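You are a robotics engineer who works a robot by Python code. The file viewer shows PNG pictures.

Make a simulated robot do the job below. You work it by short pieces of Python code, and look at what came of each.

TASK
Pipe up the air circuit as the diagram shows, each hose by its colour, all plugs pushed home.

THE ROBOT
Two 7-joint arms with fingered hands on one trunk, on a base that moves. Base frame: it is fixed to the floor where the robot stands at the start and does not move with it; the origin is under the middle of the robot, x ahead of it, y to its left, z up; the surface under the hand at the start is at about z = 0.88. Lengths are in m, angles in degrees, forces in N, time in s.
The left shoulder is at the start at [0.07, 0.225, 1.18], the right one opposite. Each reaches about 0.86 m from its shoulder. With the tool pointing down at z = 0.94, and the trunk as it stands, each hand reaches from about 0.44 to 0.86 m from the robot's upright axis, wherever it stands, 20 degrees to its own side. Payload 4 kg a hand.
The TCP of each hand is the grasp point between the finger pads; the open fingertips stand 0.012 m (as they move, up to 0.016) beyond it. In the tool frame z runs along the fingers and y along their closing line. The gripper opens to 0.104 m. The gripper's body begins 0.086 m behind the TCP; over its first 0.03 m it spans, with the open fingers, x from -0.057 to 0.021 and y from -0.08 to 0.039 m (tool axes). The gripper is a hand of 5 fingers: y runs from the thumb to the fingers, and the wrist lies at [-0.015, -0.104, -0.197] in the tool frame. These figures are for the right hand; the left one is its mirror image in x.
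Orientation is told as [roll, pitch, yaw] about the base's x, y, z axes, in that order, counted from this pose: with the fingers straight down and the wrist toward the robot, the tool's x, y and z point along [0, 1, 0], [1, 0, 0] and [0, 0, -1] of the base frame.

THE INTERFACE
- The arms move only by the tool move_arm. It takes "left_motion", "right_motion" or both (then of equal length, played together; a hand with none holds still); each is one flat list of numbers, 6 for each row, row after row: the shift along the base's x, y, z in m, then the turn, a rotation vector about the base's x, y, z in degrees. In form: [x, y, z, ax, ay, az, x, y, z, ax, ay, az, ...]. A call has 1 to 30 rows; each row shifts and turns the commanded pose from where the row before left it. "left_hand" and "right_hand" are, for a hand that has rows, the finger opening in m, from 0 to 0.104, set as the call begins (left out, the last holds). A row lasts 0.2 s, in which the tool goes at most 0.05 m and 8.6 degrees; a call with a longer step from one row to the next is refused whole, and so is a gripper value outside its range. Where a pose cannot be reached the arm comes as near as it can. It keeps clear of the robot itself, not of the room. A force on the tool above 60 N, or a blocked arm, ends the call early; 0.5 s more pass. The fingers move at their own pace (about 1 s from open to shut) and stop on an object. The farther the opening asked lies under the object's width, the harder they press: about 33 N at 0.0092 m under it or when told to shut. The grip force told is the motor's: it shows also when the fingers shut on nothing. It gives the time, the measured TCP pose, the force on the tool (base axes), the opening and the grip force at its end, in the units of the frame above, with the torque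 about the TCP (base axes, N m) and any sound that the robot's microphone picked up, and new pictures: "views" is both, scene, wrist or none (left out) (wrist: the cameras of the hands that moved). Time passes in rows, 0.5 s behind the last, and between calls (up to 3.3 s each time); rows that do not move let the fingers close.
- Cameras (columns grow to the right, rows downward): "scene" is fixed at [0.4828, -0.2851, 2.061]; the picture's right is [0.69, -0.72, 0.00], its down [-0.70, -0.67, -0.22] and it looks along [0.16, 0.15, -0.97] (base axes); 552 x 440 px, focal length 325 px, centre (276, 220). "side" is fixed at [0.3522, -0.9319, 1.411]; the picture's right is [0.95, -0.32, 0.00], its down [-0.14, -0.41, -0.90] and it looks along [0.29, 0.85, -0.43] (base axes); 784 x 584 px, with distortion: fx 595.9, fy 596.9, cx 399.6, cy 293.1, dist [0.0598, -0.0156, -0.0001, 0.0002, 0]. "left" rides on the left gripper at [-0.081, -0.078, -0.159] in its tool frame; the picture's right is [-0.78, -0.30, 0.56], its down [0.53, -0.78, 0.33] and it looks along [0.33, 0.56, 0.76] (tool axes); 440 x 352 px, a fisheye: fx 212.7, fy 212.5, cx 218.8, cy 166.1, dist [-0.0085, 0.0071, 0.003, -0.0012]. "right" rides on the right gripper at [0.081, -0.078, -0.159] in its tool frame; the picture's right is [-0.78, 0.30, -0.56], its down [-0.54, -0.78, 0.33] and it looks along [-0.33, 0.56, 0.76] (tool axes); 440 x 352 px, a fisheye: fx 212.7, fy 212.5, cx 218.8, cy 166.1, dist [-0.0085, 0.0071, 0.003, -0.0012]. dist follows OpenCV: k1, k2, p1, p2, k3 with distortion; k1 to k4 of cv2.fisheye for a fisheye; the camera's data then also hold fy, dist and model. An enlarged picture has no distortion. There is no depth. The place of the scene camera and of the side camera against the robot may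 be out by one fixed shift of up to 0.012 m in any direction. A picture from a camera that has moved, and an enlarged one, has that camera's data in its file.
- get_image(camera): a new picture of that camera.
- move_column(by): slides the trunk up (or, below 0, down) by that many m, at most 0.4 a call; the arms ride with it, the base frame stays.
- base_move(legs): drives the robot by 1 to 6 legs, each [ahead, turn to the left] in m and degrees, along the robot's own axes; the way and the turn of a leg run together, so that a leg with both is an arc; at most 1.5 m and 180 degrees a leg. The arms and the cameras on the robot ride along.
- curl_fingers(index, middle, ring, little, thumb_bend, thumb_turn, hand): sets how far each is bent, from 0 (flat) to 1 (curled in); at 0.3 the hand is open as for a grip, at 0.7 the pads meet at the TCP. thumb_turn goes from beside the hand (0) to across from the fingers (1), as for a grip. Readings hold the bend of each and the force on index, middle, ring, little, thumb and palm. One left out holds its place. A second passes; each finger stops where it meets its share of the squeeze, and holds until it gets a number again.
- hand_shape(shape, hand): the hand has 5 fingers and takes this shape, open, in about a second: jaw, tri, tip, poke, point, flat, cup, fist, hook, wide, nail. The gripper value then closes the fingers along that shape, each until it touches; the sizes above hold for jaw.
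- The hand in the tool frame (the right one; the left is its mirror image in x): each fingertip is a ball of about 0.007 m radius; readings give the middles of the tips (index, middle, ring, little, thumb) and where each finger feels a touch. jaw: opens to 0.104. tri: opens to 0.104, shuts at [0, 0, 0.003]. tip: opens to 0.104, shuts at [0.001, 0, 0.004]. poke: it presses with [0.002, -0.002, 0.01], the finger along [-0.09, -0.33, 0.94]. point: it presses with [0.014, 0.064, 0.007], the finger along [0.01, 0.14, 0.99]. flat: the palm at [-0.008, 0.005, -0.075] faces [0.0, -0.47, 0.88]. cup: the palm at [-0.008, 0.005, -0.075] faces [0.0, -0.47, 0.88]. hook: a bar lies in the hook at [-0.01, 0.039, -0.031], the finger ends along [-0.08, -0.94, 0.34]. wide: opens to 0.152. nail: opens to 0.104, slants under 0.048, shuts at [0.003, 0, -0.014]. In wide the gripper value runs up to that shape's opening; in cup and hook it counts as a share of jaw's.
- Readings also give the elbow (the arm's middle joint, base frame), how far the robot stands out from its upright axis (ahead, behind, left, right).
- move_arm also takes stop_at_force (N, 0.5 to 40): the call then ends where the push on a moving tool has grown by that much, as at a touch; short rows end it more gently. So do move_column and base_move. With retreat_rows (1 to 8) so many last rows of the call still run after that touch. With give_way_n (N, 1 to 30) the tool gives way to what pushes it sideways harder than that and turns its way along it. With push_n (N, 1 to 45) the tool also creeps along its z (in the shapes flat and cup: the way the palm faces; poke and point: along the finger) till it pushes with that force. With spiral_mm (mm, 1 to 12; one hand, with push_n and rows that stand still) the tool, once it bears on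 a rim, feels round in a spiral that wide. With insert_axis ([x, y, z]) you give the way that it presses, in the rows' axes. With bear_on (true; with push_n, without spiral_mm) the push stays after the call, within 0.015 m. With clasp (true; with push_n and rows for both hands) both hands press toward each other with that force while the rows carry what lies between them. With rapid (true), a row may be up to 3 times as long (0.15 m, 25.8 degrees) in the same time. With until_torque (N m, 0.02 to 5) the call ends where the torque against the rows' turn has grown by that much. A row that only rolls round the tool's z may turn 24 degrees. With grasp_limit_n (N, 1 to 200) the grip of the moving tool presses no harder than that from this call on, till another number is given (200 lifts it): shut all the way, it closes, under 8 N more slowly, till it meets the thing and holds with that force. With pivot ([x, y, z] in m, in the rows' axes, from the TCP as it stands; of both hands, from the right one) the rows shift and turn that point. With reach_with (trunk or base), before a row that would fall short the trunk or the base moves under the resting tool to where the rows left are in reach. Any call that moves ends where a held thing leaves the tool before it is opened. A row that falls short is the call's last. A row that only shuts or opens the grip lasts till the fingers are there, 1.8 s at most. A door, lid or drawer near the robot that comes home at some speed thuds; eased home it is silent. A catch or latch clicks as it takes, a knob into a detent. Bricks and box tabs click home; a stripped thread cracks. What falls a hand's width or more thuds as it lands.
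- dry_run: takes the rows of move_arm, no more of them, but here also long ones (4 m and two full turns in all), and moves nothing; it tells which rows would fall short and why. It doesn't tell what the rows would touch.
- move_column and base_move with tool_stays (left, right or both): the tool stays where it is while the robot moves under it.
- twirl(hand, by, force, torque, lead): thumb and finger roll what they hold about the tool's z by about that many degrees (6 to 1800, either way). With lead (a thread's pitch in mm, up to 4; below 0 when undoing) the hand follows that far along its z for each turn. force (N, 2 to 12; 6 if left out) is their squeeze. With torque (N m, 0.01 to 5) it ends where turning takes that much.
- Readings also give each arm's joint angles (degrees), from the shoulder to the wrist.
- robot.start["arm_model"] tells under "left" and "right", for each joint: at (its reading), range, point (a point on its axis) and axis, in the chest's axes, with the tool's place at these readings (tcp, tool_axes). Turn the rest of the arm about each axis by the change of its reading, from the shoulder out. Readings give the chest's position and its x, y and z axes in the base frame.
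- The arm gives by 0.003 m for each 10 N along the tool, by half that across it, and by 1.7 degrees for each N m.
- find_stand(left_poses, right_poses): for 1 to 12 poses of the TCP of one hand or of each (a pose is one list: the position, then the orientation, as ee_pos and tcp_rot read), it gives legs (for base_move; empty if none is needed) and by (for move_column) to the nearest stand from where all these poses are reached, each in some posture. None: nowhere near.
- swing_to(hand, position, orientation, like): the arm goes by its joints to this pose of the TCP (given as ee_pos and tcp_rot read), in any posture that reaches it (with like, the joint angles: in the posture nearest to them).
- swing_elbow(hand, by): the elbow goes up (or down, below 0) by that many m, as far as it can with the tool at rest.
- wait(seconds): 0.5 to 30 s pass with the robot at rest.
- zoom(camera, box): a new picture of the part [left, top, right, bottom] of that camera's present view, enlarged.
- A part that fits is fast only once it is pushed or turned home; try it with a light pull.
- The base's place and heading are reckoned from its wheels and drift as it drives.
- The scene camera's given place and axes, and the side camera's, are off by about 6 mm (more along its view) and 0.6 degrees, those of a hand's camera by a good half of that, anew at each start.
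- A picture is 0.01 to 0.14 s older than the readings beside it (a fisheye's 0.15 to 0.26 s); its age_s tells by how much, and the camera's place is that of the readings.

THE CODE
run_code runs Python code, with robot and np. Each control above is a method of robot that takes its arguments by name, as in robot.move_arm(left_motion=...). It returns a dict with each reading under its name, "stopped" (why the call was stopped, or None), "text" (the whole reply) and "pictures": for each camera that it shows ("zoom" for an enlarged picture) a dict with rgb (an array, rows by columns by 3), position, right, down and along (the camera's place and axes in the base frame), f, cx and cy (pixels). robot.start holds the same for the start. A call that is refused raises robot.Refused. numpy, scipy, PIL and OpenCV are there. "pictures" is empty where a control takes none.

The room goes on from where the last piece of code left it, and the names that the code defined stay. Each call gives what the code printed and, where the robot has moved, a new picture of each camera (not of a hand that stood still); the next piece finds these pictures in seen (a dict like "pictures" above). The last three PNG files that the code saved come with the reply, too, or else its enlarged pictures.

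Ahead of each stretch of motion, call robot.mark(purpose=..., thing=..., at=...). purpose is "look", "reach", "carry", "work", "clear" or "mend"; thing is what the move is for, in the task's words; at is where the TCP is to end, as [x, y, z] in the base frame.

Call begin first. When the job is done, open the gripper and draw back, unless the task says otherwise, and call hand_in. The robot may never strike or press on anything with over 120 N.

Request:
begin()

```text
The code runs in /workdir/runs/start0.
time_s: 0.0
left_ee_pos: [0.5707, 0.2354, 1.2203]
left_tcp_rot: [0.0, 0.1, 0.0]
left_force: [-0.8, -0.1, 0.4]
left_ft_torque: [0.04, 0.01, -0.01]
left_finger_gap: 0.1035
left_finger_force: 0.1
left_shape: jaw
left_bend: [0.3, 0.3, 0.3, 0.3, 0.3, 0.97]
left_finger forces: [0.1, 0.0, 0.0, 0.0, 0.0, 0.1]
left_fingertips: [[-0.0061, 0.0577, 0.0036], [0.011, 0.0591, 0.0034], [0.0276, 0.0598, 0.0002], [0.0429, 0.0569, -0.0186], [-0.0005, -0.0586, 0.0027]]
left_joint angles: [86.6, 35.9, -37.8, 94.8, 57.3, -114.3, 36.7]
left_elbow: [0.3442, 0.4126, 1.1791]
right_ee_pos: [0.5674, -0.1777, 1.2301]
right_tcp_rot: [0.0, -0.1, -0.1]
right_force: [-0.2, 0.0, 0.0]
right_ft_torque: [0.03, 0.0, 0.03]
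right_finger_gap: 0.1037
right_finger_force: 0.1
right_shape: jaw
right_bend: [0.3, 0.3, 0.3, 0.3, 0.3, 0.97]
right_finger forces: [0.0, 0.1, 0.1, 0.0, 0.1, 0.1]
right_fingertips: [[0.0056, 0.0585, 0.0029], [-0.0108, 0.059, 0.0044], [-0.0287, 0.058, 0.0002], [-0.0432, 0.0567, -0.0192], [-0.0001, -0.0587, 0.0015]]
right_joint angles: [98.7, 35.5, -55.9, 93.9, -112.5, 106.9, -131.9]
right_elbow: [0.3439, -0.4035, 1.234]
trunk travel left (down, up): [-0.675, 0.265]
robot x, y, heading: [0.0023, -0.0011, -0.3]
stands out: [0.647, 0.27, 0.49, 0.484]
chest position: [0.0003, 0.0, 1.1809]
chest axes: [[1.0, 0.0, -0.0002], [0.0, 1.0, 0.0], [0.0002, 0.0, 1.0]]
at 0 s; pictures: scene, right, left, side
```

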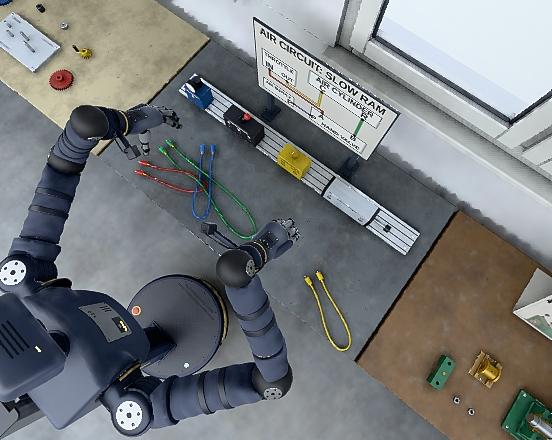

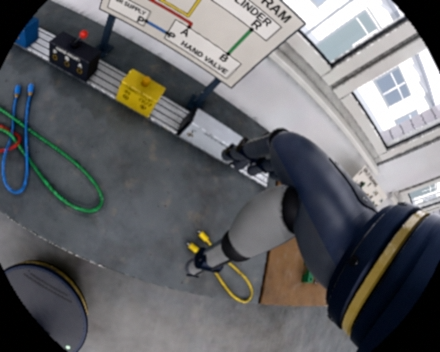

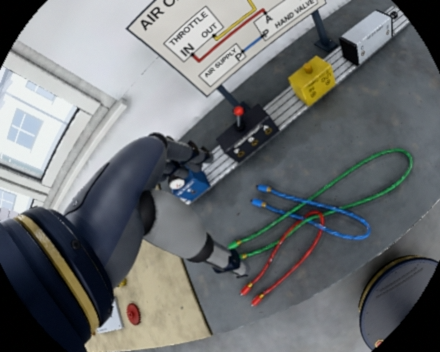

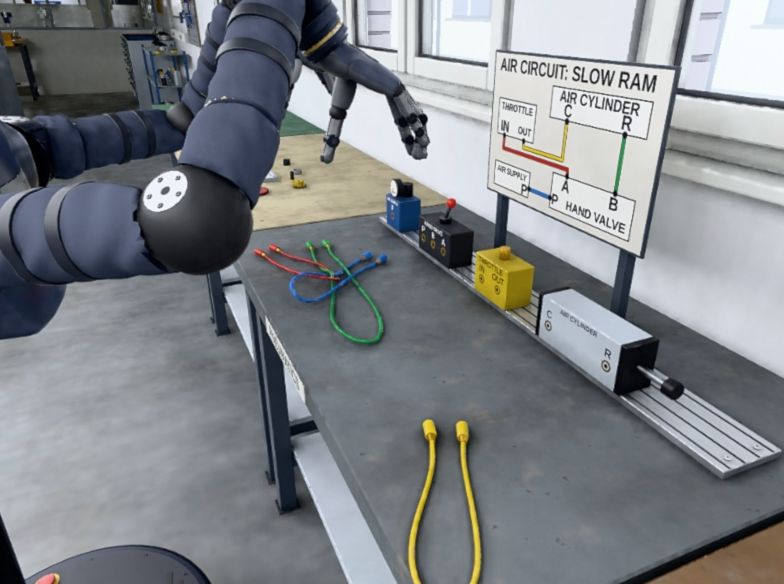

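```python
import numpy as np, cv2, json
from PIL import Image
print(robot.start.keys())
for k,v in robot.start['pictures'].items():
    print(k,{a:(b if a!='rgb' else b.shape) for a,b in v.items()})
print(robot.start['arm_model'])
Z={}
def zm(cam,box,name):
    r=robot.zoom(camera=cam,box=box)
    p=r['pictures']['zoom']
    Z[name]=p
    Image.fromarray(p['rgb']).save(name+'.png')
    print(name,{a:(b if a!='rgb' else b.shape) for a,b in p.items()})
    return p
zm('side',[470,40,690,270],'diag')
zm('side',[370,165,550,320],'s_comp1')
zm('side',[235,225,405,355],'s_hoses')
```

```text
dict_keys(['stopped', 'text', 'time_s', 'left_ee_pos', 'left_tcp_rot', 'left_force', 'left_ft_torque', 'left_finger_gap', 'left_finger_force', 'left_shape', 'left_bend', 'left_finger forces', 'left_fingertips', 'left_joint angles', 'left_elbow', 'right_ee_pos', 'right_tcp_rot', 'right_force', 'right_ft_torque', 'right_finger_gap', 'right_finger_force', 'right_shape', 'right_bend', 'right_finger forces', 'right_fingertips', 'right_joint angles', 'right_elbow', 'trunk travel left (down, up)', 'robot x, y, heading', 'stands out', 'chest position', 'chest axes', 'pictures', 'arm_model'])
scene {'position': array([ 0.4828, -0.2851,  2.061 ]), 'right': array([ 0.6924, -0.7215,  0.    ]), 'down': array([-0.7032, -0.6749, -0.2236]), 'along': array([ 0.1613,  0.1548, -0.9747]), 'f': 324.9, 'cx': 276.0, 'cy': 220.0, 'age_s': 0.094, 'rgb': (440, 552, 3)}
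right {'position': array([ 0.4896, -0.0991,  1.3903]), 'right': array([ 0.2975, -0.7761,  0.5561]), 'down': array([-0.7765, -0.5356, -0.3321]), 'along': array([ 0.5555, -0.333 , -0.7619]), 'f': 212.7, 'cx': 218.8, 'cy': 166.1, 'fy': 212.5, 'dist': array([-0.0085,  0.0071,  0.003 , -0.0012]), 'model': 'fisheye', 'age_s': 0.195, 'rgb': (352, 440, 3)}
left {'position': array([0.4931, 0.1562, 1.3792]), 'right': array([-0.2975, -0.7763, -0.5557]), 'down': array([-0.7768,  0.5352, -0.3318]), 'along': array([ 0.5551,  0.333 , -0.7623]), 'f': 212.7, 'cx': 218.8, 'cy': 166.1, 'fy': 212.5, 'dist': array([-0.0085,  0.0071,  0.003 , -0.0012]), 'model': 'fisheye', 'age_s': 0.218, 'rgb': (352, 440, 3)}
side {'position': array([ 0.3522, -0.9319,  1.411 ]), 'right': array([ 0.9461, -0.3238,  0.    ]), 'down': array([-0.1391, -0.4063, -0.9031]), 'along': array([ 0.2924,  0.8544, -0.4294]), 'f': 595.9, 'cx': 399.6, 'cy': 293.1, 'fy': 596.9, 'dist': array([ 0.0598, -0.0156, -0.0001,  0.0002,  0.    ]), 'model': 'radial', 'age_s': 0.103, 'rgb': (584, 784, 3)}
{'left': {'at': [86.55, 35.9, -37.8, 94.85, 57.3, -114.27, 36.67], 'range': [[-66.0, 170.0], [-23.0, 147.0], [-147.0, 147.0], [2.0, 144.0], [-164.0, 164.0], [-115.0, 115.0], [-172.0, 172.0]], 'point': [[0.0697, 0.155, 0.0001], [0.0697, 0.225, 0.0001], [0.1498, 0.283, -0.0047], [0.3447, 0.4086, -0.0006], [0.3949, 0.3654, 0.076], [0.4658, 0.2507, 0.238], [0.4989, 0.2507, 0.1941]], 'axis': [[0.0, -1.0, 0.0], [0.0599, 0.0, 0.9982], [-0.8086, -0.5864, 0.0485], [0.4258, -0.64, -0.6396], [-0.3363, 0.5443, -0.7685], [-0.4768, -0.8022, -0.3594], [-0.6021, 0.0001, 0.7985]], 'slides': [False, False, False, False, False, False, False], 'tcp': [0.5703, 0.2357, 0.0408], 'tool_axes': [[0.0, 1.0, -0.0001], [1.0, 0.0, 0.0003], [0.0003, -0.0001, -1.0]]},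 'right': {'at': [98.69, 35.53, -55.9, 93.95, -112.52, 106.93, -131.88], 'range': [[-66.0, 170.0], [-23.0, 147.0], [-147.0, 147.0], [2.0, 144.0], [-164.0, 164.0], [-115.0, 115.0], [-172.0, 172.0]], 'point': [[0.0697, -0.155, 0.0001], [0.0697, -0.225, 0.0001], [0.1494, -0.2826, 0.0123], [0.343, -0.4033, 0.0532], [0.3928, -0.3433, 0.1178], [0.4633, -0.1932, 0.2478], [0.4964, -0.1931, 0.2039]], 'axis': [[0.0, -1.0, 0.0], [0.1513, 0.0, -0.9885], [0.8045, -0.5811, 0.1231], [-0.4473, -0.4563, 0.7693], [0.3346, 0.7123, 0.617], [-0.595, 0.6674, -0.4479], [0.6017, 0.0004, -0.7987]], 'slides': [False, False, False, False, False, False, False], 'tcp': [0.5678, -0.1781, 0.0506], 'tool_axes': [[-0.0004, 1.0, 0.0002], [1.0, 0.0004, -0.0001], [-0.0001, 0.0002, -1.0]]}}
diag {'position': array([ 0.3522, -0.9319,  1.411 ]), 'right': array([ 0.9461, -0.3238,  0.    ]), 'down': array([-0.1391, -0.4063, -0.9031]), 'along': array([ 0.2924,  0.8544, -0.4294]), 'f': 1533.9, 'cx': -66.4, 'cy': 643.3, 'age_s': 0.103, 'rgb': (585, 784, 3)}
s_comp1 {'position': array([ 0.3522, -0.9319,  1.411 ]), 'right': array([ 0.9461, -0.3238,  0.    ]), 'down': array([-0.1391, -0.4063, -0.9031]), 'along': array([ 0.2924,  0.8544, -0.4294]), 'f': 2257.2, 'cx': 164.3, 'cy': 482.9, 'age_s': 0.103, 'rgb': (585, 784, 3)}
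s_hoses {'position': array([ 0.3522, -0.9319,  1.411 ]), 'right': array([ 0.9461, -0.3238,  0.    ]), 'down': array([-0.1391, -0.4063, -0.9031]), 'along': array([ 0.2924,  0.8544, -0.4294]), 'f': 2687.1, 'cx': 749.2, 'cy': 306.1, 'age_s': 0.103, 'rgb': (585, 784, 3)}
at 0 s; pictures: diag.png, s_comp1.png, s_hoses.png
```

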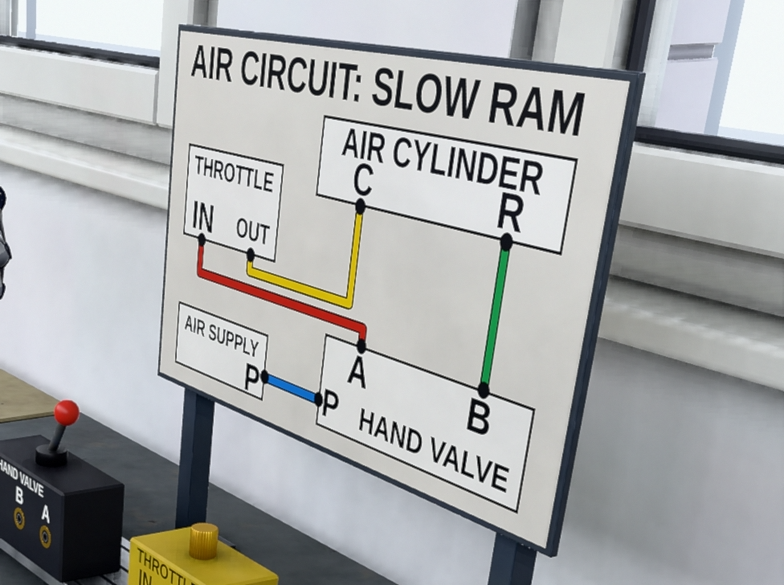

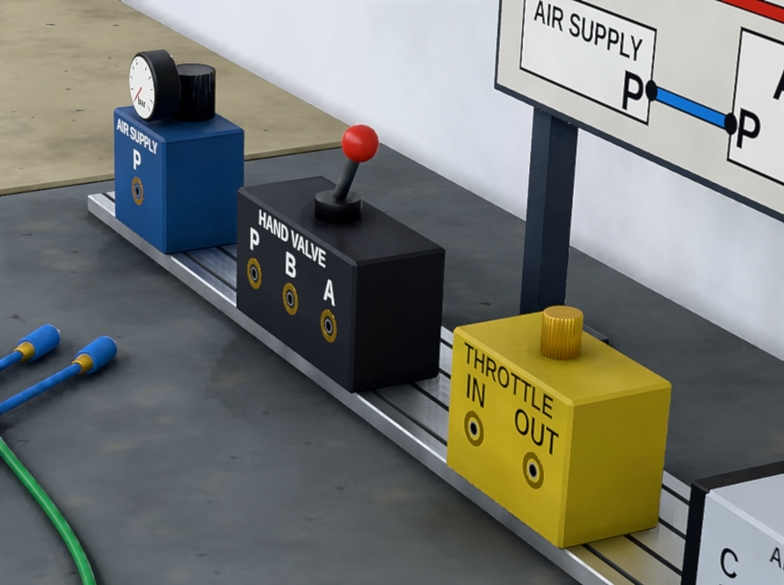

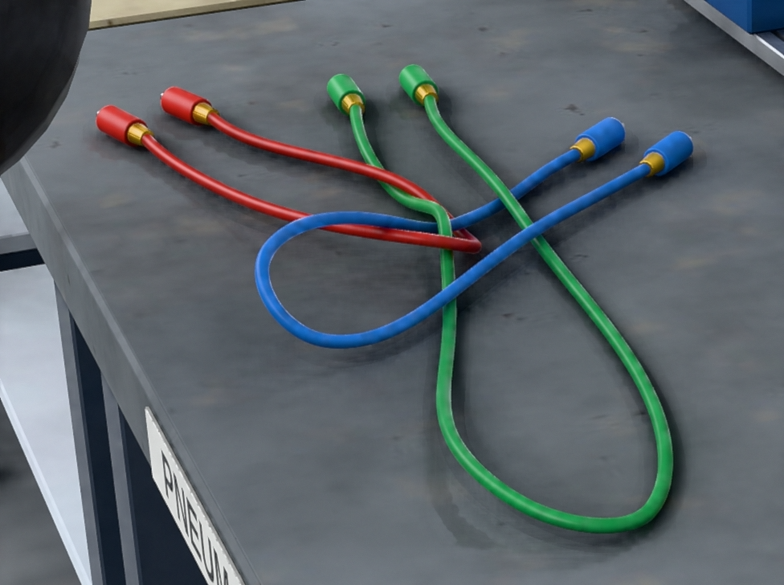

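```python
zm('scene',[125,130,265,245],'t_hoses')
zm('side',[290,245,370,305],'s_cross')
zm('side',[405,405,485,465],'s_yel')
```

```text
t_hoses {'position': array([ 0.4828, -0.2851,  2.061 ]), 'right': array([ 0.6924, -0.7215,  0.    ]), 'down': array([-0.7032, -0.6749, -0.2236]), 'along': array([ 0.1613,  0.1548, -0.9747]), 'f': 1243.2, 'cx': 585.9, 'cy': 344.3, 'age_s': 0.094, 'rgb': (440, 552, 3)}
s_cross {'position': array([ 0.3522, -0.9319,  1.411 ]), 'right': array([ 0.9461, -0.3238,  0.    ]), 'down': array([-0.1391, -0.4063, -0.9031]), 'along': array([ 0.2924,  0.8544, -0.4294]), 'f': 5814.3, 'cx': 1070.1, 'cy': 468.5, 'age_s': 0.103, 'rgb': (585, 784, 3)}
s_yel {'position': array([ 0.3522, -0.9319,  1.411 ]), 'right': array([ 0.9461, -0.3238,  0.    ]), 'down': array([-0.1391, -0.4063, -0.9031]), 'along': array([ 0.2924,  0.8544, -0.4294]), 'f': 5860.0, 'cx': -53.1, 'cy': -1095.0, 'age_s': 0.103, 'rgb': (585, 784, 3)}
at 0 s; pictures: t_hoses.png, s_cross.png, s_yel.png
```

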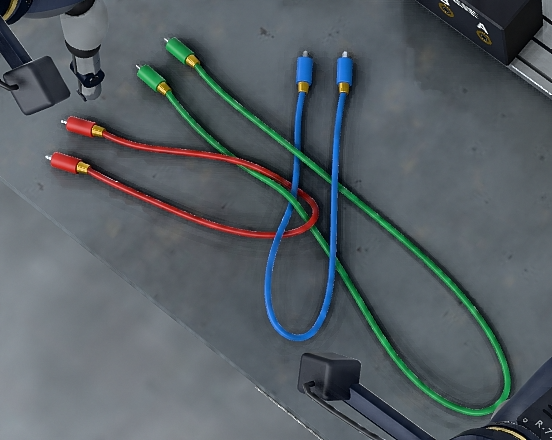

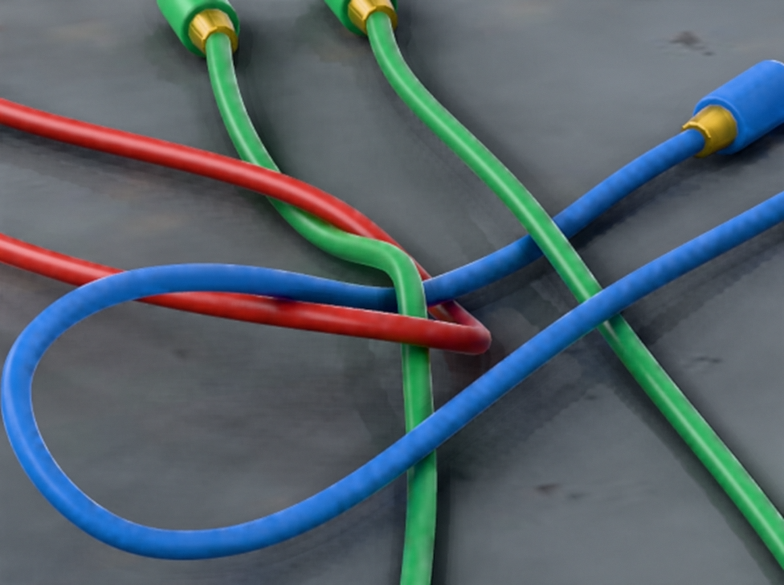

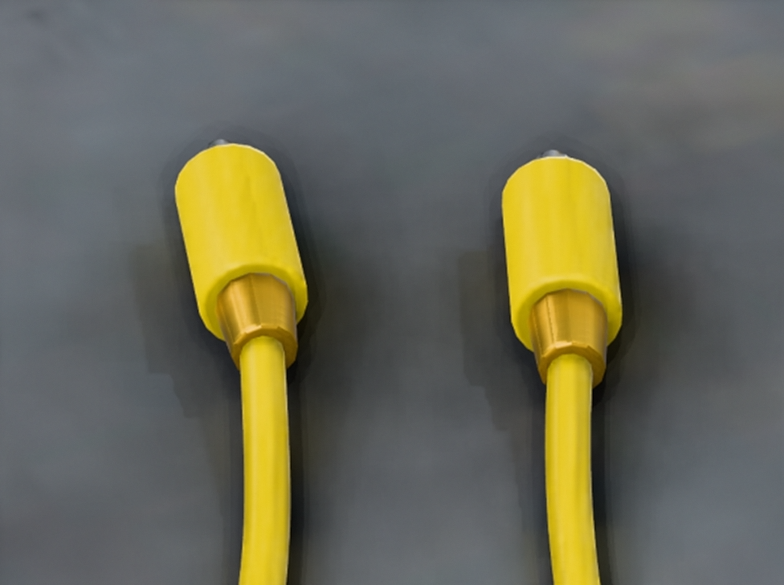

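```python
zm('left',[220,130,420,320],'l_hoses')
zm('side',[520,275,700,410],'s_cyl')
zm('scene',[170,65,330,195],'t_comp1')
```

```text
l_hoses {'position': array([0.4931, 0.1562, 1.3792]), 'right': array([-0.2975, -0.7763, -0.5557]), 'down': array([-0.7768,  0.5352, -0.3318]), 'along': array([ 0.5551,  0.333 , -0.7623]), 'f': 183.5, 'cx': 46.3, 'cy': 46.3, 'age_s': 0.218, 'rgb': (440, 440, 3)}
s_cyl {'position': array([ 0.3522, -0.9319,  1.411 ]), 'right': array([ 0.9461, -0.3238,  0.    ]), 'down': array([-0.1391, -0.4063, -0.9031]), 'along': array([ 0.2924,  0.8544, -0.4294]), 'f': 2596.9, 'cx': -514.8, 'cy': 78.5, 'age_s': 0.103, 'rgb': (585, 784, 3)}
t_comp1 {'position': array([ 0.4828, -0.2851,  2.061 ]), 'right': array([ 0.6924, -0.7215,  0.    ]), 'down': array([-0.7032, -0.6749, -0.2236]), 'along': array([ 0.1613,  0.1548, -0.9747]), 'f': 1099.8, 'cx': 364.0, 'cy': 524.6, 'age_s': 0.094, 'rgb': (440, 552, 3)}
at 0 s; pictures: l_hoses.png, s_cyl.png, t_comp1.png
```

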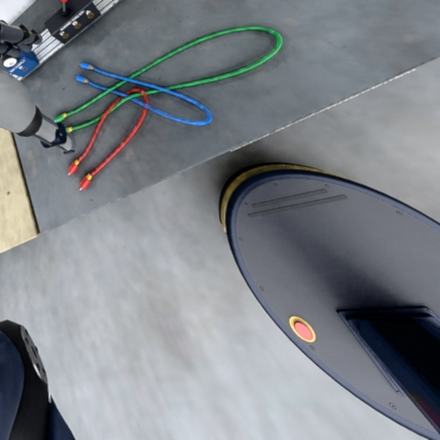

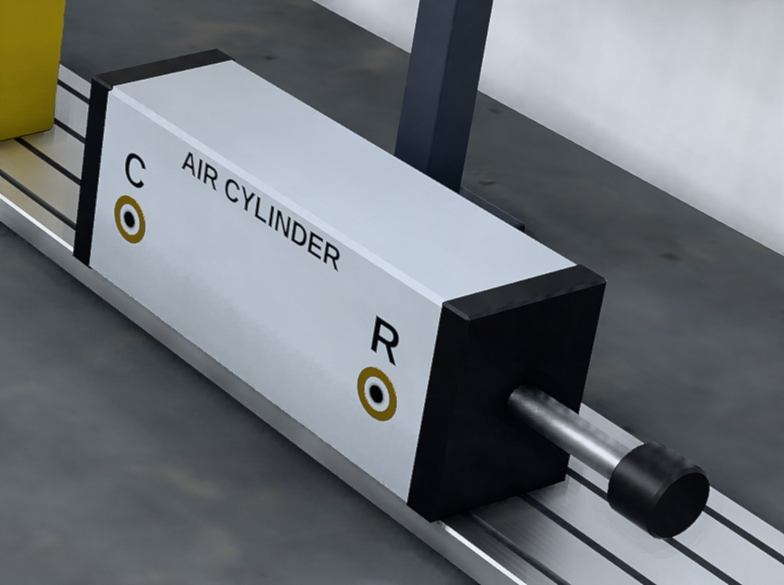

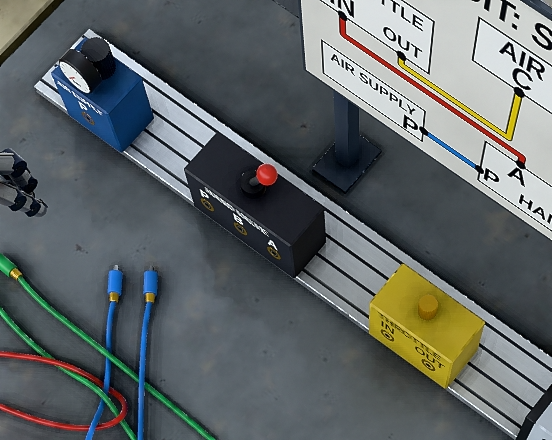

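```python
zm('scene',[128,135,188,183],'t_plugsRG')
zm('scene',[175,135,235,215],'t_cross')
zm('scene',[285,260,375,360],'t_yel')
```

```text
t_plugsRG {'position': array([ 0.4828, -0.2851,  2.061 ]), 'right': array([ 0.6924, -0.7215,  0.    ]), 'down': array([-0.7032, -0.6749, -0.2236]), 'along': array([ 0.1613,  0.1548, -0.9747]), 'f': 2978.5, 'cx': 1357.7, 'cy': 779.2, 'age_s': 0.094, 'rgb': (440, 552, 3)}
t_cross {'position': array([ 0.4828, -0.2851,  2.061 ]), 'right': array([ 0.6924, -0.7215,  0.    ]), 'down': array([-0.7032, -0.6749, -0.2236]), 'along': array([ 0.1613,  0.1548, -0.9747]), 'f': 1787.1, 'cx': 666.5, 'cy': 467.5, 'age_s': 0.094, 'rgb': (440, 552, 3)}
t_yel {'position': array([ 0.4828, -0.2851,  2.061 ]), 'right': array([ 0.6924, -0.7215,  0.    ]), 'down': array([-0.7032, -0.6749, -0.2236]), 'along': array([ 0.1613,  0.1548, -0.9747]), 'f': 1429.7, 'cx': 38.4, 'cy': -176.0, 'age_s': 0.094, 'rgb': (440, 552, 3)}
at 0 s; pictures: t_plugsRG.png, t_cross.png, t_yel.png
```

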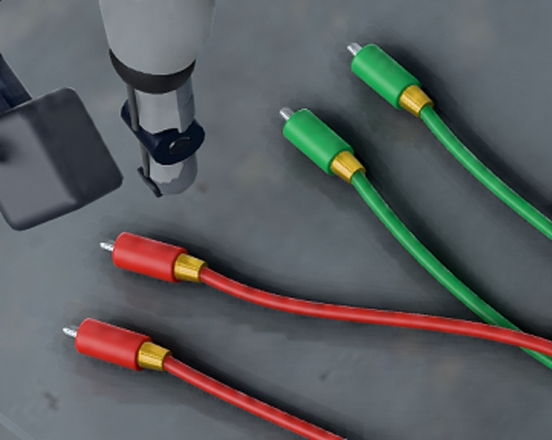

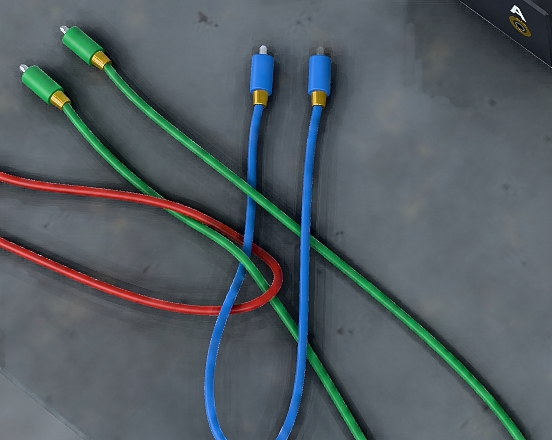

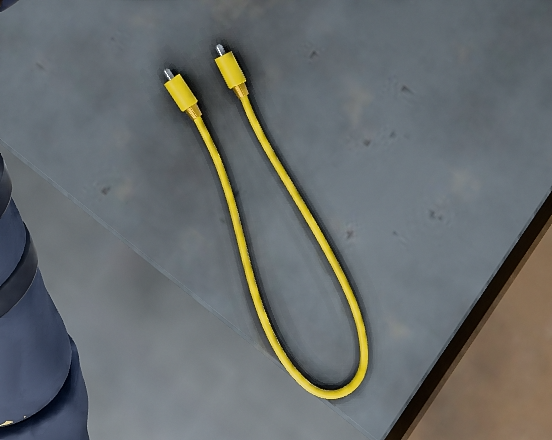

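```python
zm('scene',[180,72,270,147],'t_c1')
zm('scene',[265,135,395,240],'t_c2')
zm('left',[215,95,345,175],'l_c1')
```

```text
t_c1 {'position': array([ 0.4828, -0.2851,  2.061 ]), 'right': array([ 0.6924, -0.7215,  0.    ]), 'down': array([-0.7032, -0.6749, -0.2236]), 'along': array([ 0.1613,  0.1548, -0.9747]), 'f': 1906.2, 'cx': 575.2, 'cy': 868.3, 'age_s': 0.094, 'rgb': (440, 552, 3)}
t_c2 {'position': array([ 0.4828, -0.2851,  2.061 ]), 'right': array([ 0.6924, -0.7215,  0.    ]), 'down': array([-0.7032, -0.6749, -0.2236]), 'along': array([ 0.1613,  0.1548, -0.9747]), 'f': 1361.6, 'cx': 49.7, 'cy': 356.2, 'age_s': 0.094, 'rgb': (440, 552, 3)}
l_c1 {'position': array([0.4931, 0.1562, 1.3792]), 'right': array([-0.2975, -0.7763, -0.5557]), 'down': array([-0.7768,  0.5352, -0.3318]), 'along': array([ 0.5551,  0.333 , -0.7623]), 'f': 605.9, 'cx': 10.9, 'cy': 326.3, 'age_s': 0.218, 'rgb': (440, 440, 3)}
at 0 s; pictures: t_c1.png, t_c2.png, l_c1.png
```

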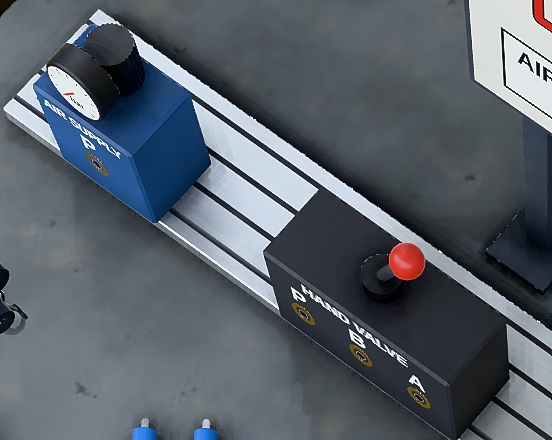

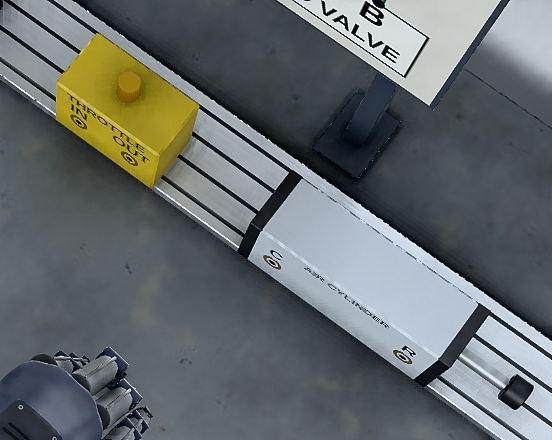

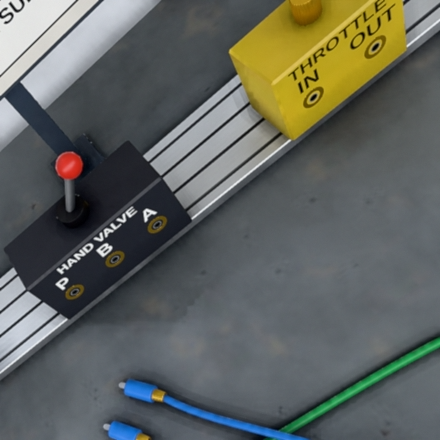

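```python
def ray(p,u,v):
    if p.get('model')=='fisheye':
        K=np.array([[p['f'],0,p['cx']],[0,p['fy'],p['cy']],[0,0,1]])
        xy=cv2.fisheye.undistortPoints(np.array([[[u,v]]],float),K,np.array(p['dist']))[0,0]
    elif p.get('model')=='radial':
        K=np.array([[p['f'],0,p['cx']],[0,p['fy'],p['cy']],[0,0,1]])
        xy=cv2.undistortPoints(np.array([[[u,v]]],float),K,np.array(p['dist']))[0,0]
    else:
        xy=((u-p['cx'])/p['f'],(v-p['cy'])/p['f'])
    d=np.array(p['along'])+xy[0]*np.array(p['right'])+xy[1]*np.array(p['down'])
    return np.array(p['position'],float),d/np.linalg.norm(d)
def proj(p,X):
    d=np.array(X)-p['position']; c=np.array([d@p['right'],d@p['down'],d@p['along']])
    if p.get('model')=='fisheye':
        K=np.array([[p['f'],0,p['cx']],[0,p['fy'],p['cy']],[0,0,1]])
        return cv2.fisheye.distortPoints(np.array([[c[:2]/c[2]]]),K,np.array(p['dist']))[0,0]
    if p.get('model')=='radial':
        K=np.array([[p['f'],0,p['cx']],[0,p['fy'],p['cy']],[0,0,1]])
        return cv2.projectPoints(c[None],np.zeros(3),np.zeros(3),K,np.array(p['dist']))[0][0,0]
    return np.array([p['cx']+p['f']*c[0]/c[2],p['cy']+p['f']*c[1]/c[2]])
def tri(*obs):
    A=np.zeros((3,3));b=np.zeros(3);R=[]
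    for p,u,v in obs:
        if isinstance(p,str):p=Z[p]
        o,d=ray(p,u,v);M=np.eye(3)-np.outer(d,d);A+=M;b+=M@o;R.append((o,M))
    X=np.linalg.solve(A,b)
    return X,[round(float(np.linalg.norm(M@(X-o)))*1000,1) for o,M in R]
def onz(p,u,v,z):
    if isinstance(p,str):p=Z[p]
    o,d=ray(p,u,v);return o+d*(z-o[2])/d[2]
np.set_printoptions(precision=4,suppress=True)
O={'SP':[('s_comp1',137.5,191),('t_c1',96.5,164)],
'P':[('s_comp1',254,273),('t_c1',303,314),('l_c1',74,291)],
'B':[('s_comp1',290.5,298.5),('t_c1',360,355),('l_c1',115,258)],
'A':[('s_comp1',329,325.5),('t_c1',418.5,397.5),('l_c1',157,224)],
'IN':[('s_comp1',473.5,428.5),('t_c2',79,121),('l_c1',313.5,97)],
'OUT':[('s_comp1',533,470),('t_c2',130,158.5),('l_c1',376,46.5)],
'C':[('s_cyl',129.5,219),('t_c2',272.5,262)],
'R':[('s_cyl',377,393.5),('t_c2',402.5,357)],
'r1':[('s_hoses',180,103),('t_plugsRG',148,257)],
'r2':[('s_hoses',115,122),('t_plugsRG',110,344)],
'g1':[('s_hoses',417,81),('t_plugsRG',384,75)],
'g2':[('s_hoses',344,91),('t_plugsRG',316,141)],
'b1':[('s_hoses',603,137),('t_cross',262,73)],
'b2':[('s_hoses',672,151),('t_cross',319.5,74)],
'y1':[('s_yel',241,243),('t_yel',181,93)],
'y2':[('s_yel',562,256),('t_yel',230.5,70)],
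}
for k,o in O.items():
    print(k,tri(*o[:2]), tri(*o) if len(o)>2 else '')
zm('right',[100,50,270,190],'r_c2')
zm('right',[10,15,130,105],'r_c1')
zm('left',[225,170,335,315],'l_h2')
```

```text
SP (array([0.8003, 0.4514, 0.9363]), [6.0, 6.0]) 
P (array([0.8174, 0.2746, 0.9371]), [5.0, 5.0]) (array([0.8169, 0.2787, 0.9325]), [7.9, 2.8, 5.2])
B (array([0.8225, 0.2274, 0.9369]), [4.9, 4.9]) (array([0.8219, 0.2313, 0.9321]), [7.9, 2.6, 5.4])
A (array([0.8271, 0.179 , 0.9372]), [4.6, 4.6]) (array([0.8271, 0.184 , 0.9315]), [7.9, 2.7, 5.6])
IN (array([0.8432, 0.021 , 0.9372]), [3.1, 3.1]) (array([0.844 , 0.0263, 0.9301]), [7.0, 2.6, 5.9])
OUT (array([ 0.8482, -0.0355,  0.9379]), [2.9, 2.9]) (array([ 0.8495, -0.0299,  0.93  ]), [7.1, 3.0, 6.2])
C (array([ 0.8633, -0.1884,  0.9382]), [2.2, 2.2]) 
R (array([ 0.8763, -0.3235,  0.9386]), [1.9, 1.9]) 
r1 (array([0.492 , 0.4158, 0.9013]), [5.1, 5.1]) 
r2 (array([0.456 , 0.3976, 0.9021]), [5.2, 5.2]) 
g1 (array([0.6157, 0.4055, 0.902 ]), [5.8, 5.8]) 
g2 (array([0.5759, 0.4038, 0.9019]), [5.9, 5.9]) 
b1 (array([0.6888, 0.2995, 0.9002]), [5.7, 5.7]) 
b2 (array([0.7163, 0.2697, 0.9003]), [5.8, 5.8]) 
y1 (array([ 0.5964, -0.336 ,  0.9032]), [2.0, 2.0]) 
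y2 (array([ 0.637 , -0.3523,  0.9028]), [1.8, 1.8]) 
r_c2 {'position': array([ 0.4896, -0.0991,  1.3903]), 'right': array([ 0.2975, -0.7761,  0.5561]), 'down': array([-0.7765, -0.5356, -0.3321]), 'along': array([ 0.5555, -0.333 , -0.7619]), 'f': 446.4, 'cx': 317.2, 'cy': 346.8, 'age_s': 0.195, 'rgb': (440, 440, 3)}
r_c1 {'position': array([ 0.4896, -0.0991,  1.3903]), 'right': array([ 0.2975, -0.7761,  0.5561]), 'down': array([-0.7765, -0.5356, -0.3321]), 'along': array([ 0.5555, -0.333 , -0.7619]), 'f': 240.6, 'cx': 515.8, 'cy': 515.8, 'age_s': 0.195, 'rgb': (440, 440, 3)}
l_h2 {'position': array([0.4931, 0.1562, 1.3792]), 'right': array([-0.2975, -0.7763, -0.5557]), 'down': array([-0.7768,  0.5352, -0.3318]), 'along': array([ 0.5551,  0.333 , -0.7623]), 'f': 460.9, 'cx': 38.2, 'cy': -8.6, 'age_s': 0.218, 'rgb': (440, 440, 3)}
at 0 s; pictures: r_c2.png, r_c1.png, l_h2.png
```

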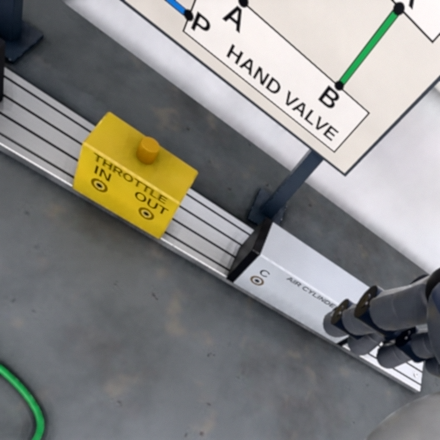

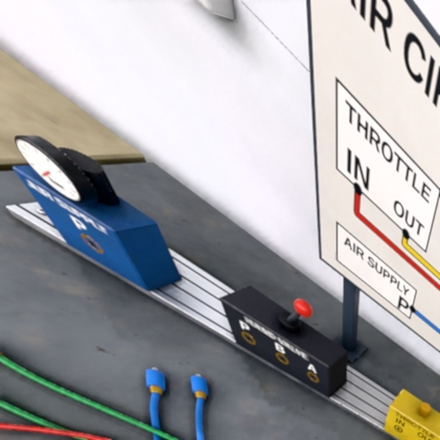

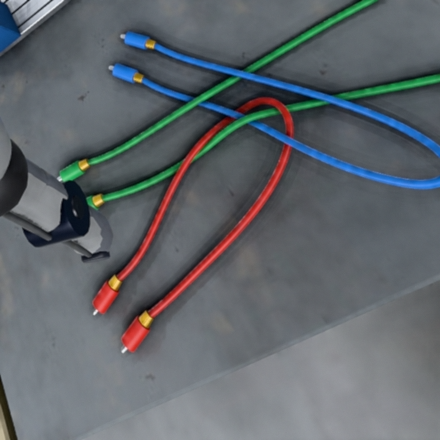

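```python
zm('side',[290,20,450,175],'s_hand')
zm('scene',[100,250,260,390],'t_base')
zm('scene',[195,138,222,162],'t_bplug')
```

```text
s_hand {'position': array([ 0.3522, -0.9319,  1.411 ]), 'right': array([ 0.9461, -0.3238,  0.    ]), 'down': array([-0.1391, -0.4063, -0.9031]), 'along': array([ 0.2924,  0.8544, -0.4294]), 'f': 2291.8, 'cx': 505.2, 'cy': 1036.1, 'age_s': 0.103, 'rgb': (585, 784, 3)}
t_base {'position': array([ 0.4828, -0.2851,  2.061 ]), 'right': array([ 0.6924, -0.7215,  0.    ]), 'down': array([-0.7032, -0.6749, -0.2236]), 'along': array([ 0.1613,  0.1548, -0.9747]), 'f': 1021.2, 'cx': 577.7, 'cy': -94.3, 'age_s': 0.094, 'rgb': (440, 552, 3)}
t_bplug {'position': array([ 0.4828, -0.2851,  2.061 ]), 'right': array([ 0.6924, -0.7215,  0.    ]), 'down': array([-0.7032, -0.6749, -0.2236]), 'along': array([ 0.1613,  0.1548, -0.9747]), 'f': 5198.8, 'cx': 1356.0, 'cy': 1340.0, 'age_s': 0.094, 'rgb': (440, 552, 3)}
at 0 s; pictures: s_hand.png, t_base.png, t_bplug.png
```

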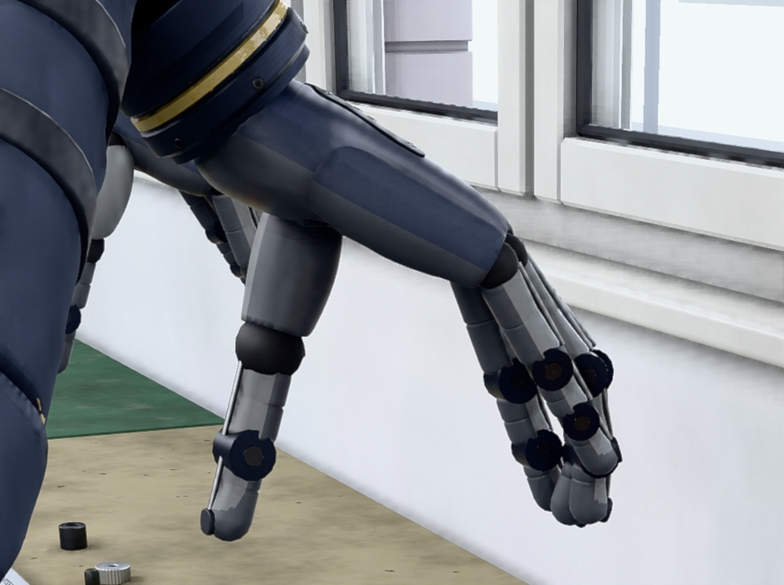

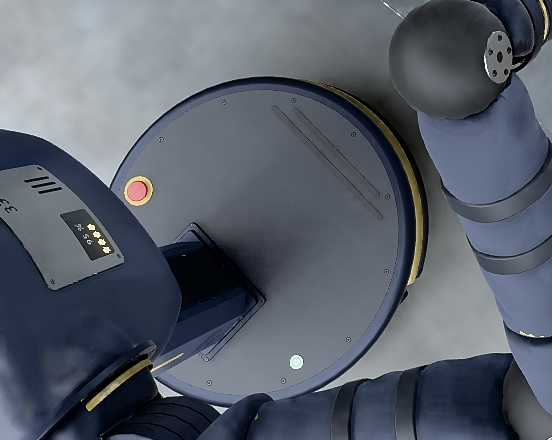

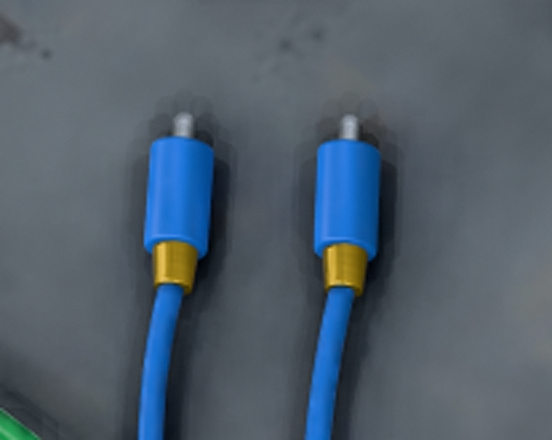

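```python
zm('scene',[110,90,200,170],'t_lhand')
zm('side',[0,280,420,584],'s_under')
zm('right',[170,215,270,315],'r_yel')
```

```text
t_lhand {'position': array([ 0.4828, -0.2851,  2.061 ]), 'right': array([ 0.6924, -0.7215,  0.    ]), 'down': array([-0.7032, -0.6749, -0.2236]), 'along': array([ 0.1613,  0.1548, -0.9747]), 'f': 1787.1, 'cx': 941.5, 'cy': 715.0, 'age_s': 0.094, 'rgb': (440, 552, 3)}
s_under {'position': array([ 0.3522, -0.9319,  1.411 ]), 'right': array([ 0.9461, -0.3238,  0.    ]), 'down': array([-0.1391, -0.4063, -0.9031]), 'along': array([ 0.2924,  0.8544, -0.4294]), 'f': 1136.0, 'cx': 744.9, 'cy': 31.5, 'age_s': 0.103, 'rgb': (585, 784, 3)}
r_yel {'position': array([ 0.4896, -0.0991,  1.3903]), 'right': array([ 0.2975, -0.7761,  0.5561]), 'down': array([-0.7765, -0.5356, -0.3321]), 'along': array([ 0.5555, -0.333 , -0.7619]), 'f': 695.1, 'cx': 214.8, 'cy': -163.2, 'age_s': 0.195, 'rgb': (440, 440, 3)}
at 0 s; pictures: t_lhand.png, s_under.png, r_yel.png
```

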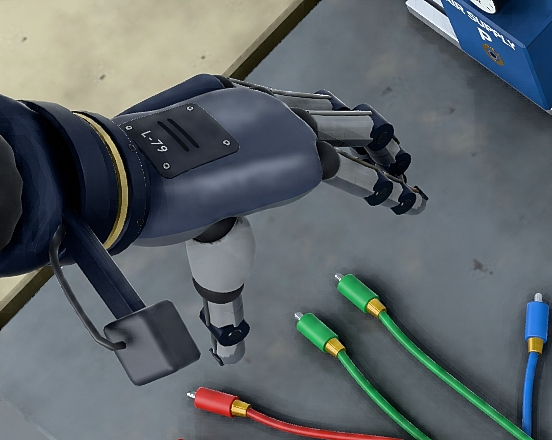

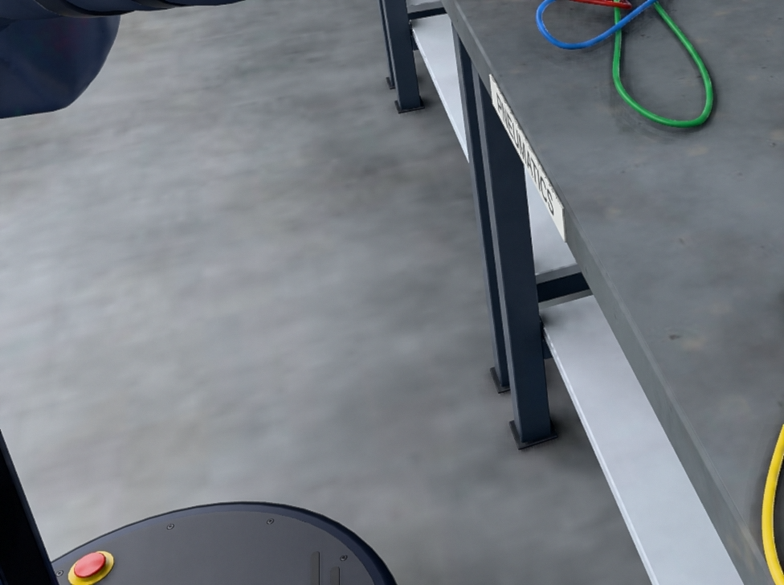

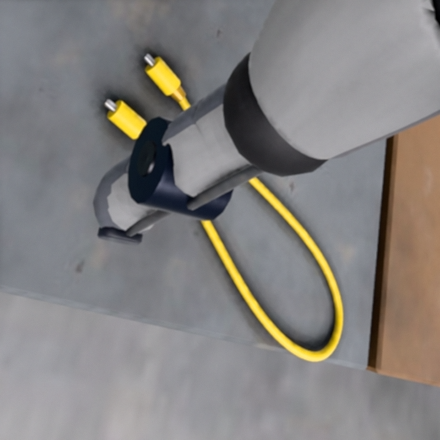

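```python
from scipy.spatial.transform import Rotation as Rot
from scipy.optimize import least_squares
R0=np.array([[0,1,0],[1,0,0],[0,0,-1]],float).T
def rpy2R(r): return Rot.from_euler('xyz',r,degrees=True).as_matrix()@R0
def R2rpy(R): return Rot.from_matrix(R@R0.T).as_euler('xyz',degrees=True)
CAM={}
for n in Z:
    CAM[n]={'s':'side','t':'scene','l':'left','r':'right','d':'side'}[n[0]]
st=robot.start
def tipw(r,h,i): return np.array(r[h+'_ee_pos'])+rpy2R(r[h+'_tcp_rot'])@np.array(r[h+'_fingertips'][i])
O['IN'].append(('r_c2',99.5,185.5));O['OUT'].append(('r_c2',146.5,213));O['C'].append(('r_c2',257,280.5))
O['SP'].append(('r_c1',92,244));O['P'].append(('r_c1',248,337));O['B'].append(('r_c1',281,358));O['A'].append(('r_c1',314,377))
O['b1']+= [('l_h2',124.5,73),('r_c1',155.5,378.5)];O['b2']+=[('l_h2',137,40.5),('r_c1',198.5,384),('l_c1',140,391)]
O['r1'].append(('l_h2',105.5,298));O['r2'].append(('l_h2',135,335))
O['y2'].append(('r_yel',164,76))
O['ball']=[('s_comp1',360,143),('t_c1',407,261),('l_c1',68.5,165),('r_c1',303,308)]
O['dB']=[('diag',484,389),('r_c2',340,85.5)]
O['dP']=[('diag',319,399),('t_comp1',479,169),('r_c2',189,15.5)]
O['dSP']=[('diag',265,377),('t_comp1',424,131),('r_c1',413,309)]
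O['dIN']=[('diag',201.5,240),('t_comp1',342,16),('r_c1',358,191)]
O['dOUT']=[('diag',250.5,255),('t_comp1',401,56),('r_c1',405,234)]
O['dC']=[('diag',360.5,207),('t_comp1',518,92)]
KN=[(tipw(st,'right',4),[('s_hand',233,521)]),(tipw(st,'left',4),[('t_plugsRG',175,173)])]
CN=['scene','side','left','right']
def corr(p,c,prm):
    i=CN.index(c); w=prm[6*i:6*i+3]; t=prm[6*i+3:6*i+6]
    A=np.array([p['right'],p['down'],p['along']]).T
    U,_,Vt=np.linalg.svd(A);A=U@Vt
    q=dict(p); q['position']=np.array(p['position'])+A@t+(prm[24:27] if i<2 else 0)
    B=A@Rot.from_rotvec(w).as_matrix()
    q['right'],q['down'],q['along']=B.T
    return q
def BA(verbose=True):
    names=list(O); X0=np.concatenate([np.zeros(27)]+[tri(*O[k])[0] for k in names])
    sig=np.array(([np.radians(.4)]*3+[.0035,.0035,.006])*2+([np.radians(.25)]*3+[.002,.002,.003])*2+[.005]*3)
    def res(x):
        prm=x[:27]; r=list(prm/sig); C={}
        def g(n):
            if n not in C: C[n]=corr(Z[n],CAM[n],prm)
            return C[n]
        for j,k in enumerate(names):
            X=x[27+3*j:30+3*j]
            for n,u,v in O[k]:
                s=1.0 if len(k)>2 or k.isupper() else 2.0
                r+=list((proj(g(n),X)-(u,v))/s)
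        for X,ob in KN:
            for n,u,v in ob:
                p=g(n); s=.0015*p['f']/np.linalg.norm(X-p['position'])
                r+=list((proj(p,X)-(u,v))/s)
        return np.array(r)
    s=least_squares(res,X0,loss='soft_l1',x_scale=0.005)
    PT={k:s.x[27+3*j:30+3*j] for j,k in enumerate(names)}
    cov=np.linalg.inv(s.jac.T@s.jac); sd=np.sqrt(np.diag(cov))
    if verbose:
        print(s.cost,len(s.fun)); print((s.x[:27]/sig).round(1))
        for j,k in enumerate(names):
            print(k,PT[k],(sd[27+3*j:30+3*j]*1000).round(1),[(n,(proj(corr(Z[n],CAM[n],s.x[:27]),PT[k])-(u,v)).round(1).tolist()) for n,u,v in O[k]])
    return s.x[:27],PT
PRM,PT=BA()
def cz(n): return corr(Z[n],CAM[n],PRM)
```

```text
14.197109803468514 175
[ 0.3 -0.1  0.7 -0.2  0.1  0.6 -0.3 -0.9  0.4  0.2  0.5 -0.5  0.5  0.5
  0.4  0.3 -0.5 -1.6 -0.1  0.8 -0.2 -1.  -0.2  0.3 -0.2 -0.5 -1.3]
SP [0.7992 0.4562 0.9239] [3.2 4.2 4.9] [('s_comp1', [-0.7, 0.0]), ('t_c1', [0.1, -0.3]), ('r_c1', [0.4, -0.0])]
P [0.8165 0.2783 0.9248] [3.  2.7 4.2] [('s_comp1', [-0.2, -0.2]), ('t_c1', [0.2, -0.5]), ('l_c1', [0.3, 0.4]), ('r_c1', [0.3, 0.9])]
B [0.8213 0.2303 0.9248] [2.9 2.5 4. ] [('s_comp1', [-0.5, -0.2]), ('t_c1', [0.6, -0.1]), ('l_c1', [-0.4, 0.6]), ('r_c1', [0.9, 0.2])]
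A [0.8262 0.1819 0.9248] [2.9 2.3 3.9] [('s_comp1', [-0.3, 0.1]), ('t_c1', [0.6, -0.3]), ('l_c1', [0.3, -0.1]), ('r_c1', [-1.2, -0.2])]
IN [0.8418 0.0229 0.9248] [2.8 2.1 3.5] [('s_comp1', [0.4, 0.0]), ('t_c2', [-0.4, 0.7]), ('l_c1', [0.1, -0.1]), ('r_c2', [-0.5, -0.7])]
OUT [ 0.8472 -0.0335  0.9252] [2.8 2.2 3.4] [('s_comp1', [0.3, -0.0]), ('t_c2', [-0.5, 0.2]), ('l_c1', [-0.1, -0.3]), ('r_c2', [-0.3, 0.3])]
C [ 0.8624 -0.1871  0.9252] [2.9 2.8 3.2] [('s_cyl', [0.1, 0.0]), ('t_c2', [-0.3, 0.2]), ('r_c2', [0.1, -0.2])]
R [ 0.8758 -0.3229  0.9253] [3.1 3.4 3.1] [('s_cyl', [-0.1, 0.0]), ('t_c2', [0.4, -0.1])]
r1 [0.4895 0.4208 0.8891] [2.1 3.6 4.6] [('s_hoses', [2.5, -0.1]), ('t_plugsRG', [-0.8, 1.0]), ('l_h2', [-0.7, 0.4])]
r2 [0.4534 0.4027 0.8898] [2.  3.4 4.5] [('s_hoses', [2.2, -0.0]), ('t_plugsRG', [-0.4, 0.6]), ('l_h2', [-0.2, 1.2])]
g1 [0.6136 0.4105 0.8895] [2.3 3.7 4.7] [('s_hoses', [-0.3, 0.0]), ('t_plugsRG', [0.2, -0.1])]
g2 [0.5735 0.4089 0.8894] [2.2 3.6 4.7] [('s_hoses', [-0.3, 0.0]), ('t_plugsRG', [0.2, -0.1])]
b1 [0.6871 0.3038 0.8876] [2.5 3.1 4.5] [('s_hoses', [-1.3, 0.2]), ('t_cross', [0.6, -0.4]), ('l_h2', [-0.8, -1.2]), ('r_c1', [0.1, 0.4])]
b2 [0.7142 0.2738 0.8875] [2.6 2.9 4.4] [('s_hoses', [-2.8, 0.4]), ('t_cross', [0.4, -0.1]), ('l_h2', [-1.2, -1.1]), ('r_c1', [0.6, 0.8]), ('l_c1', [-0.9, -1.5])]
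y1 [ 0.5946 -0.3342  0.889 ] [2.  3.5 3.2] [('s_yel', [0.0, -0.0]), ('t_yel', [-0.0, 0.0])]
y2 [ 0.6355 -0.3509  0.8886] [2.  3.4 3.1] [('s_yel', [0.1, -0.0]), ('t_yel', [0.1, -0.0]), ('r_yel', [-0.4, 0.6])]
ball [0.8542 0.2091 1.0228] [2.9 2.3 3.4] [('s_comp1', [0.3, 0.1]), ('t_c1', [-0.7, -0.3]), ('l_c1', [0.8, -0.2]), ('r_c1', [-0.0, -0.1])]
dB [ 1.0018 -0.1284  1.1204] [4.2 3.1 3. ] [('diag', [-0.0, 0.1]), ('r_c2', [0.1, -0.1])]
dP [0.9863 0.0376 1.069 ] [3.9 2.7 3.5] [('diag', [-0.0, 0.1]), ('t_comp1', [0.3, 0.4]), ('r_c2', [-0.2, -0.5])]
dSP [0.9797 0.1065 1.0687] [3.7 2.4 3.3] [('diag', [0.3, -0.2]), ('t_comp1', [-0.2, 0.1]), ('r_c1', [-0.4, 0.3])]
dIN [0.9695 0.2075 1.158 ] [3.7 2.6 3.2] [('diag', [0.5, 0.2]), ('t_comp1', [-0.0, 0.6]), ('r_c1', [-0.2, -0.9])]
dOUT [0.9764 0.1392 1.1584] [3.6 2.3 3. ] [('diag', [0.1, -0.0]), ('t_comp1', [-0.5, -0.1]), ('r_c1', [0.5, 0.2])]
dC [0.989  0.0152 1.2143] [3.7 2.8 3. ] [('diag', [0.1, -0.0]), ('t_comp1', [-0.2, 0.1])]
at 0 s; pictures: none, as the robot has not moved
```

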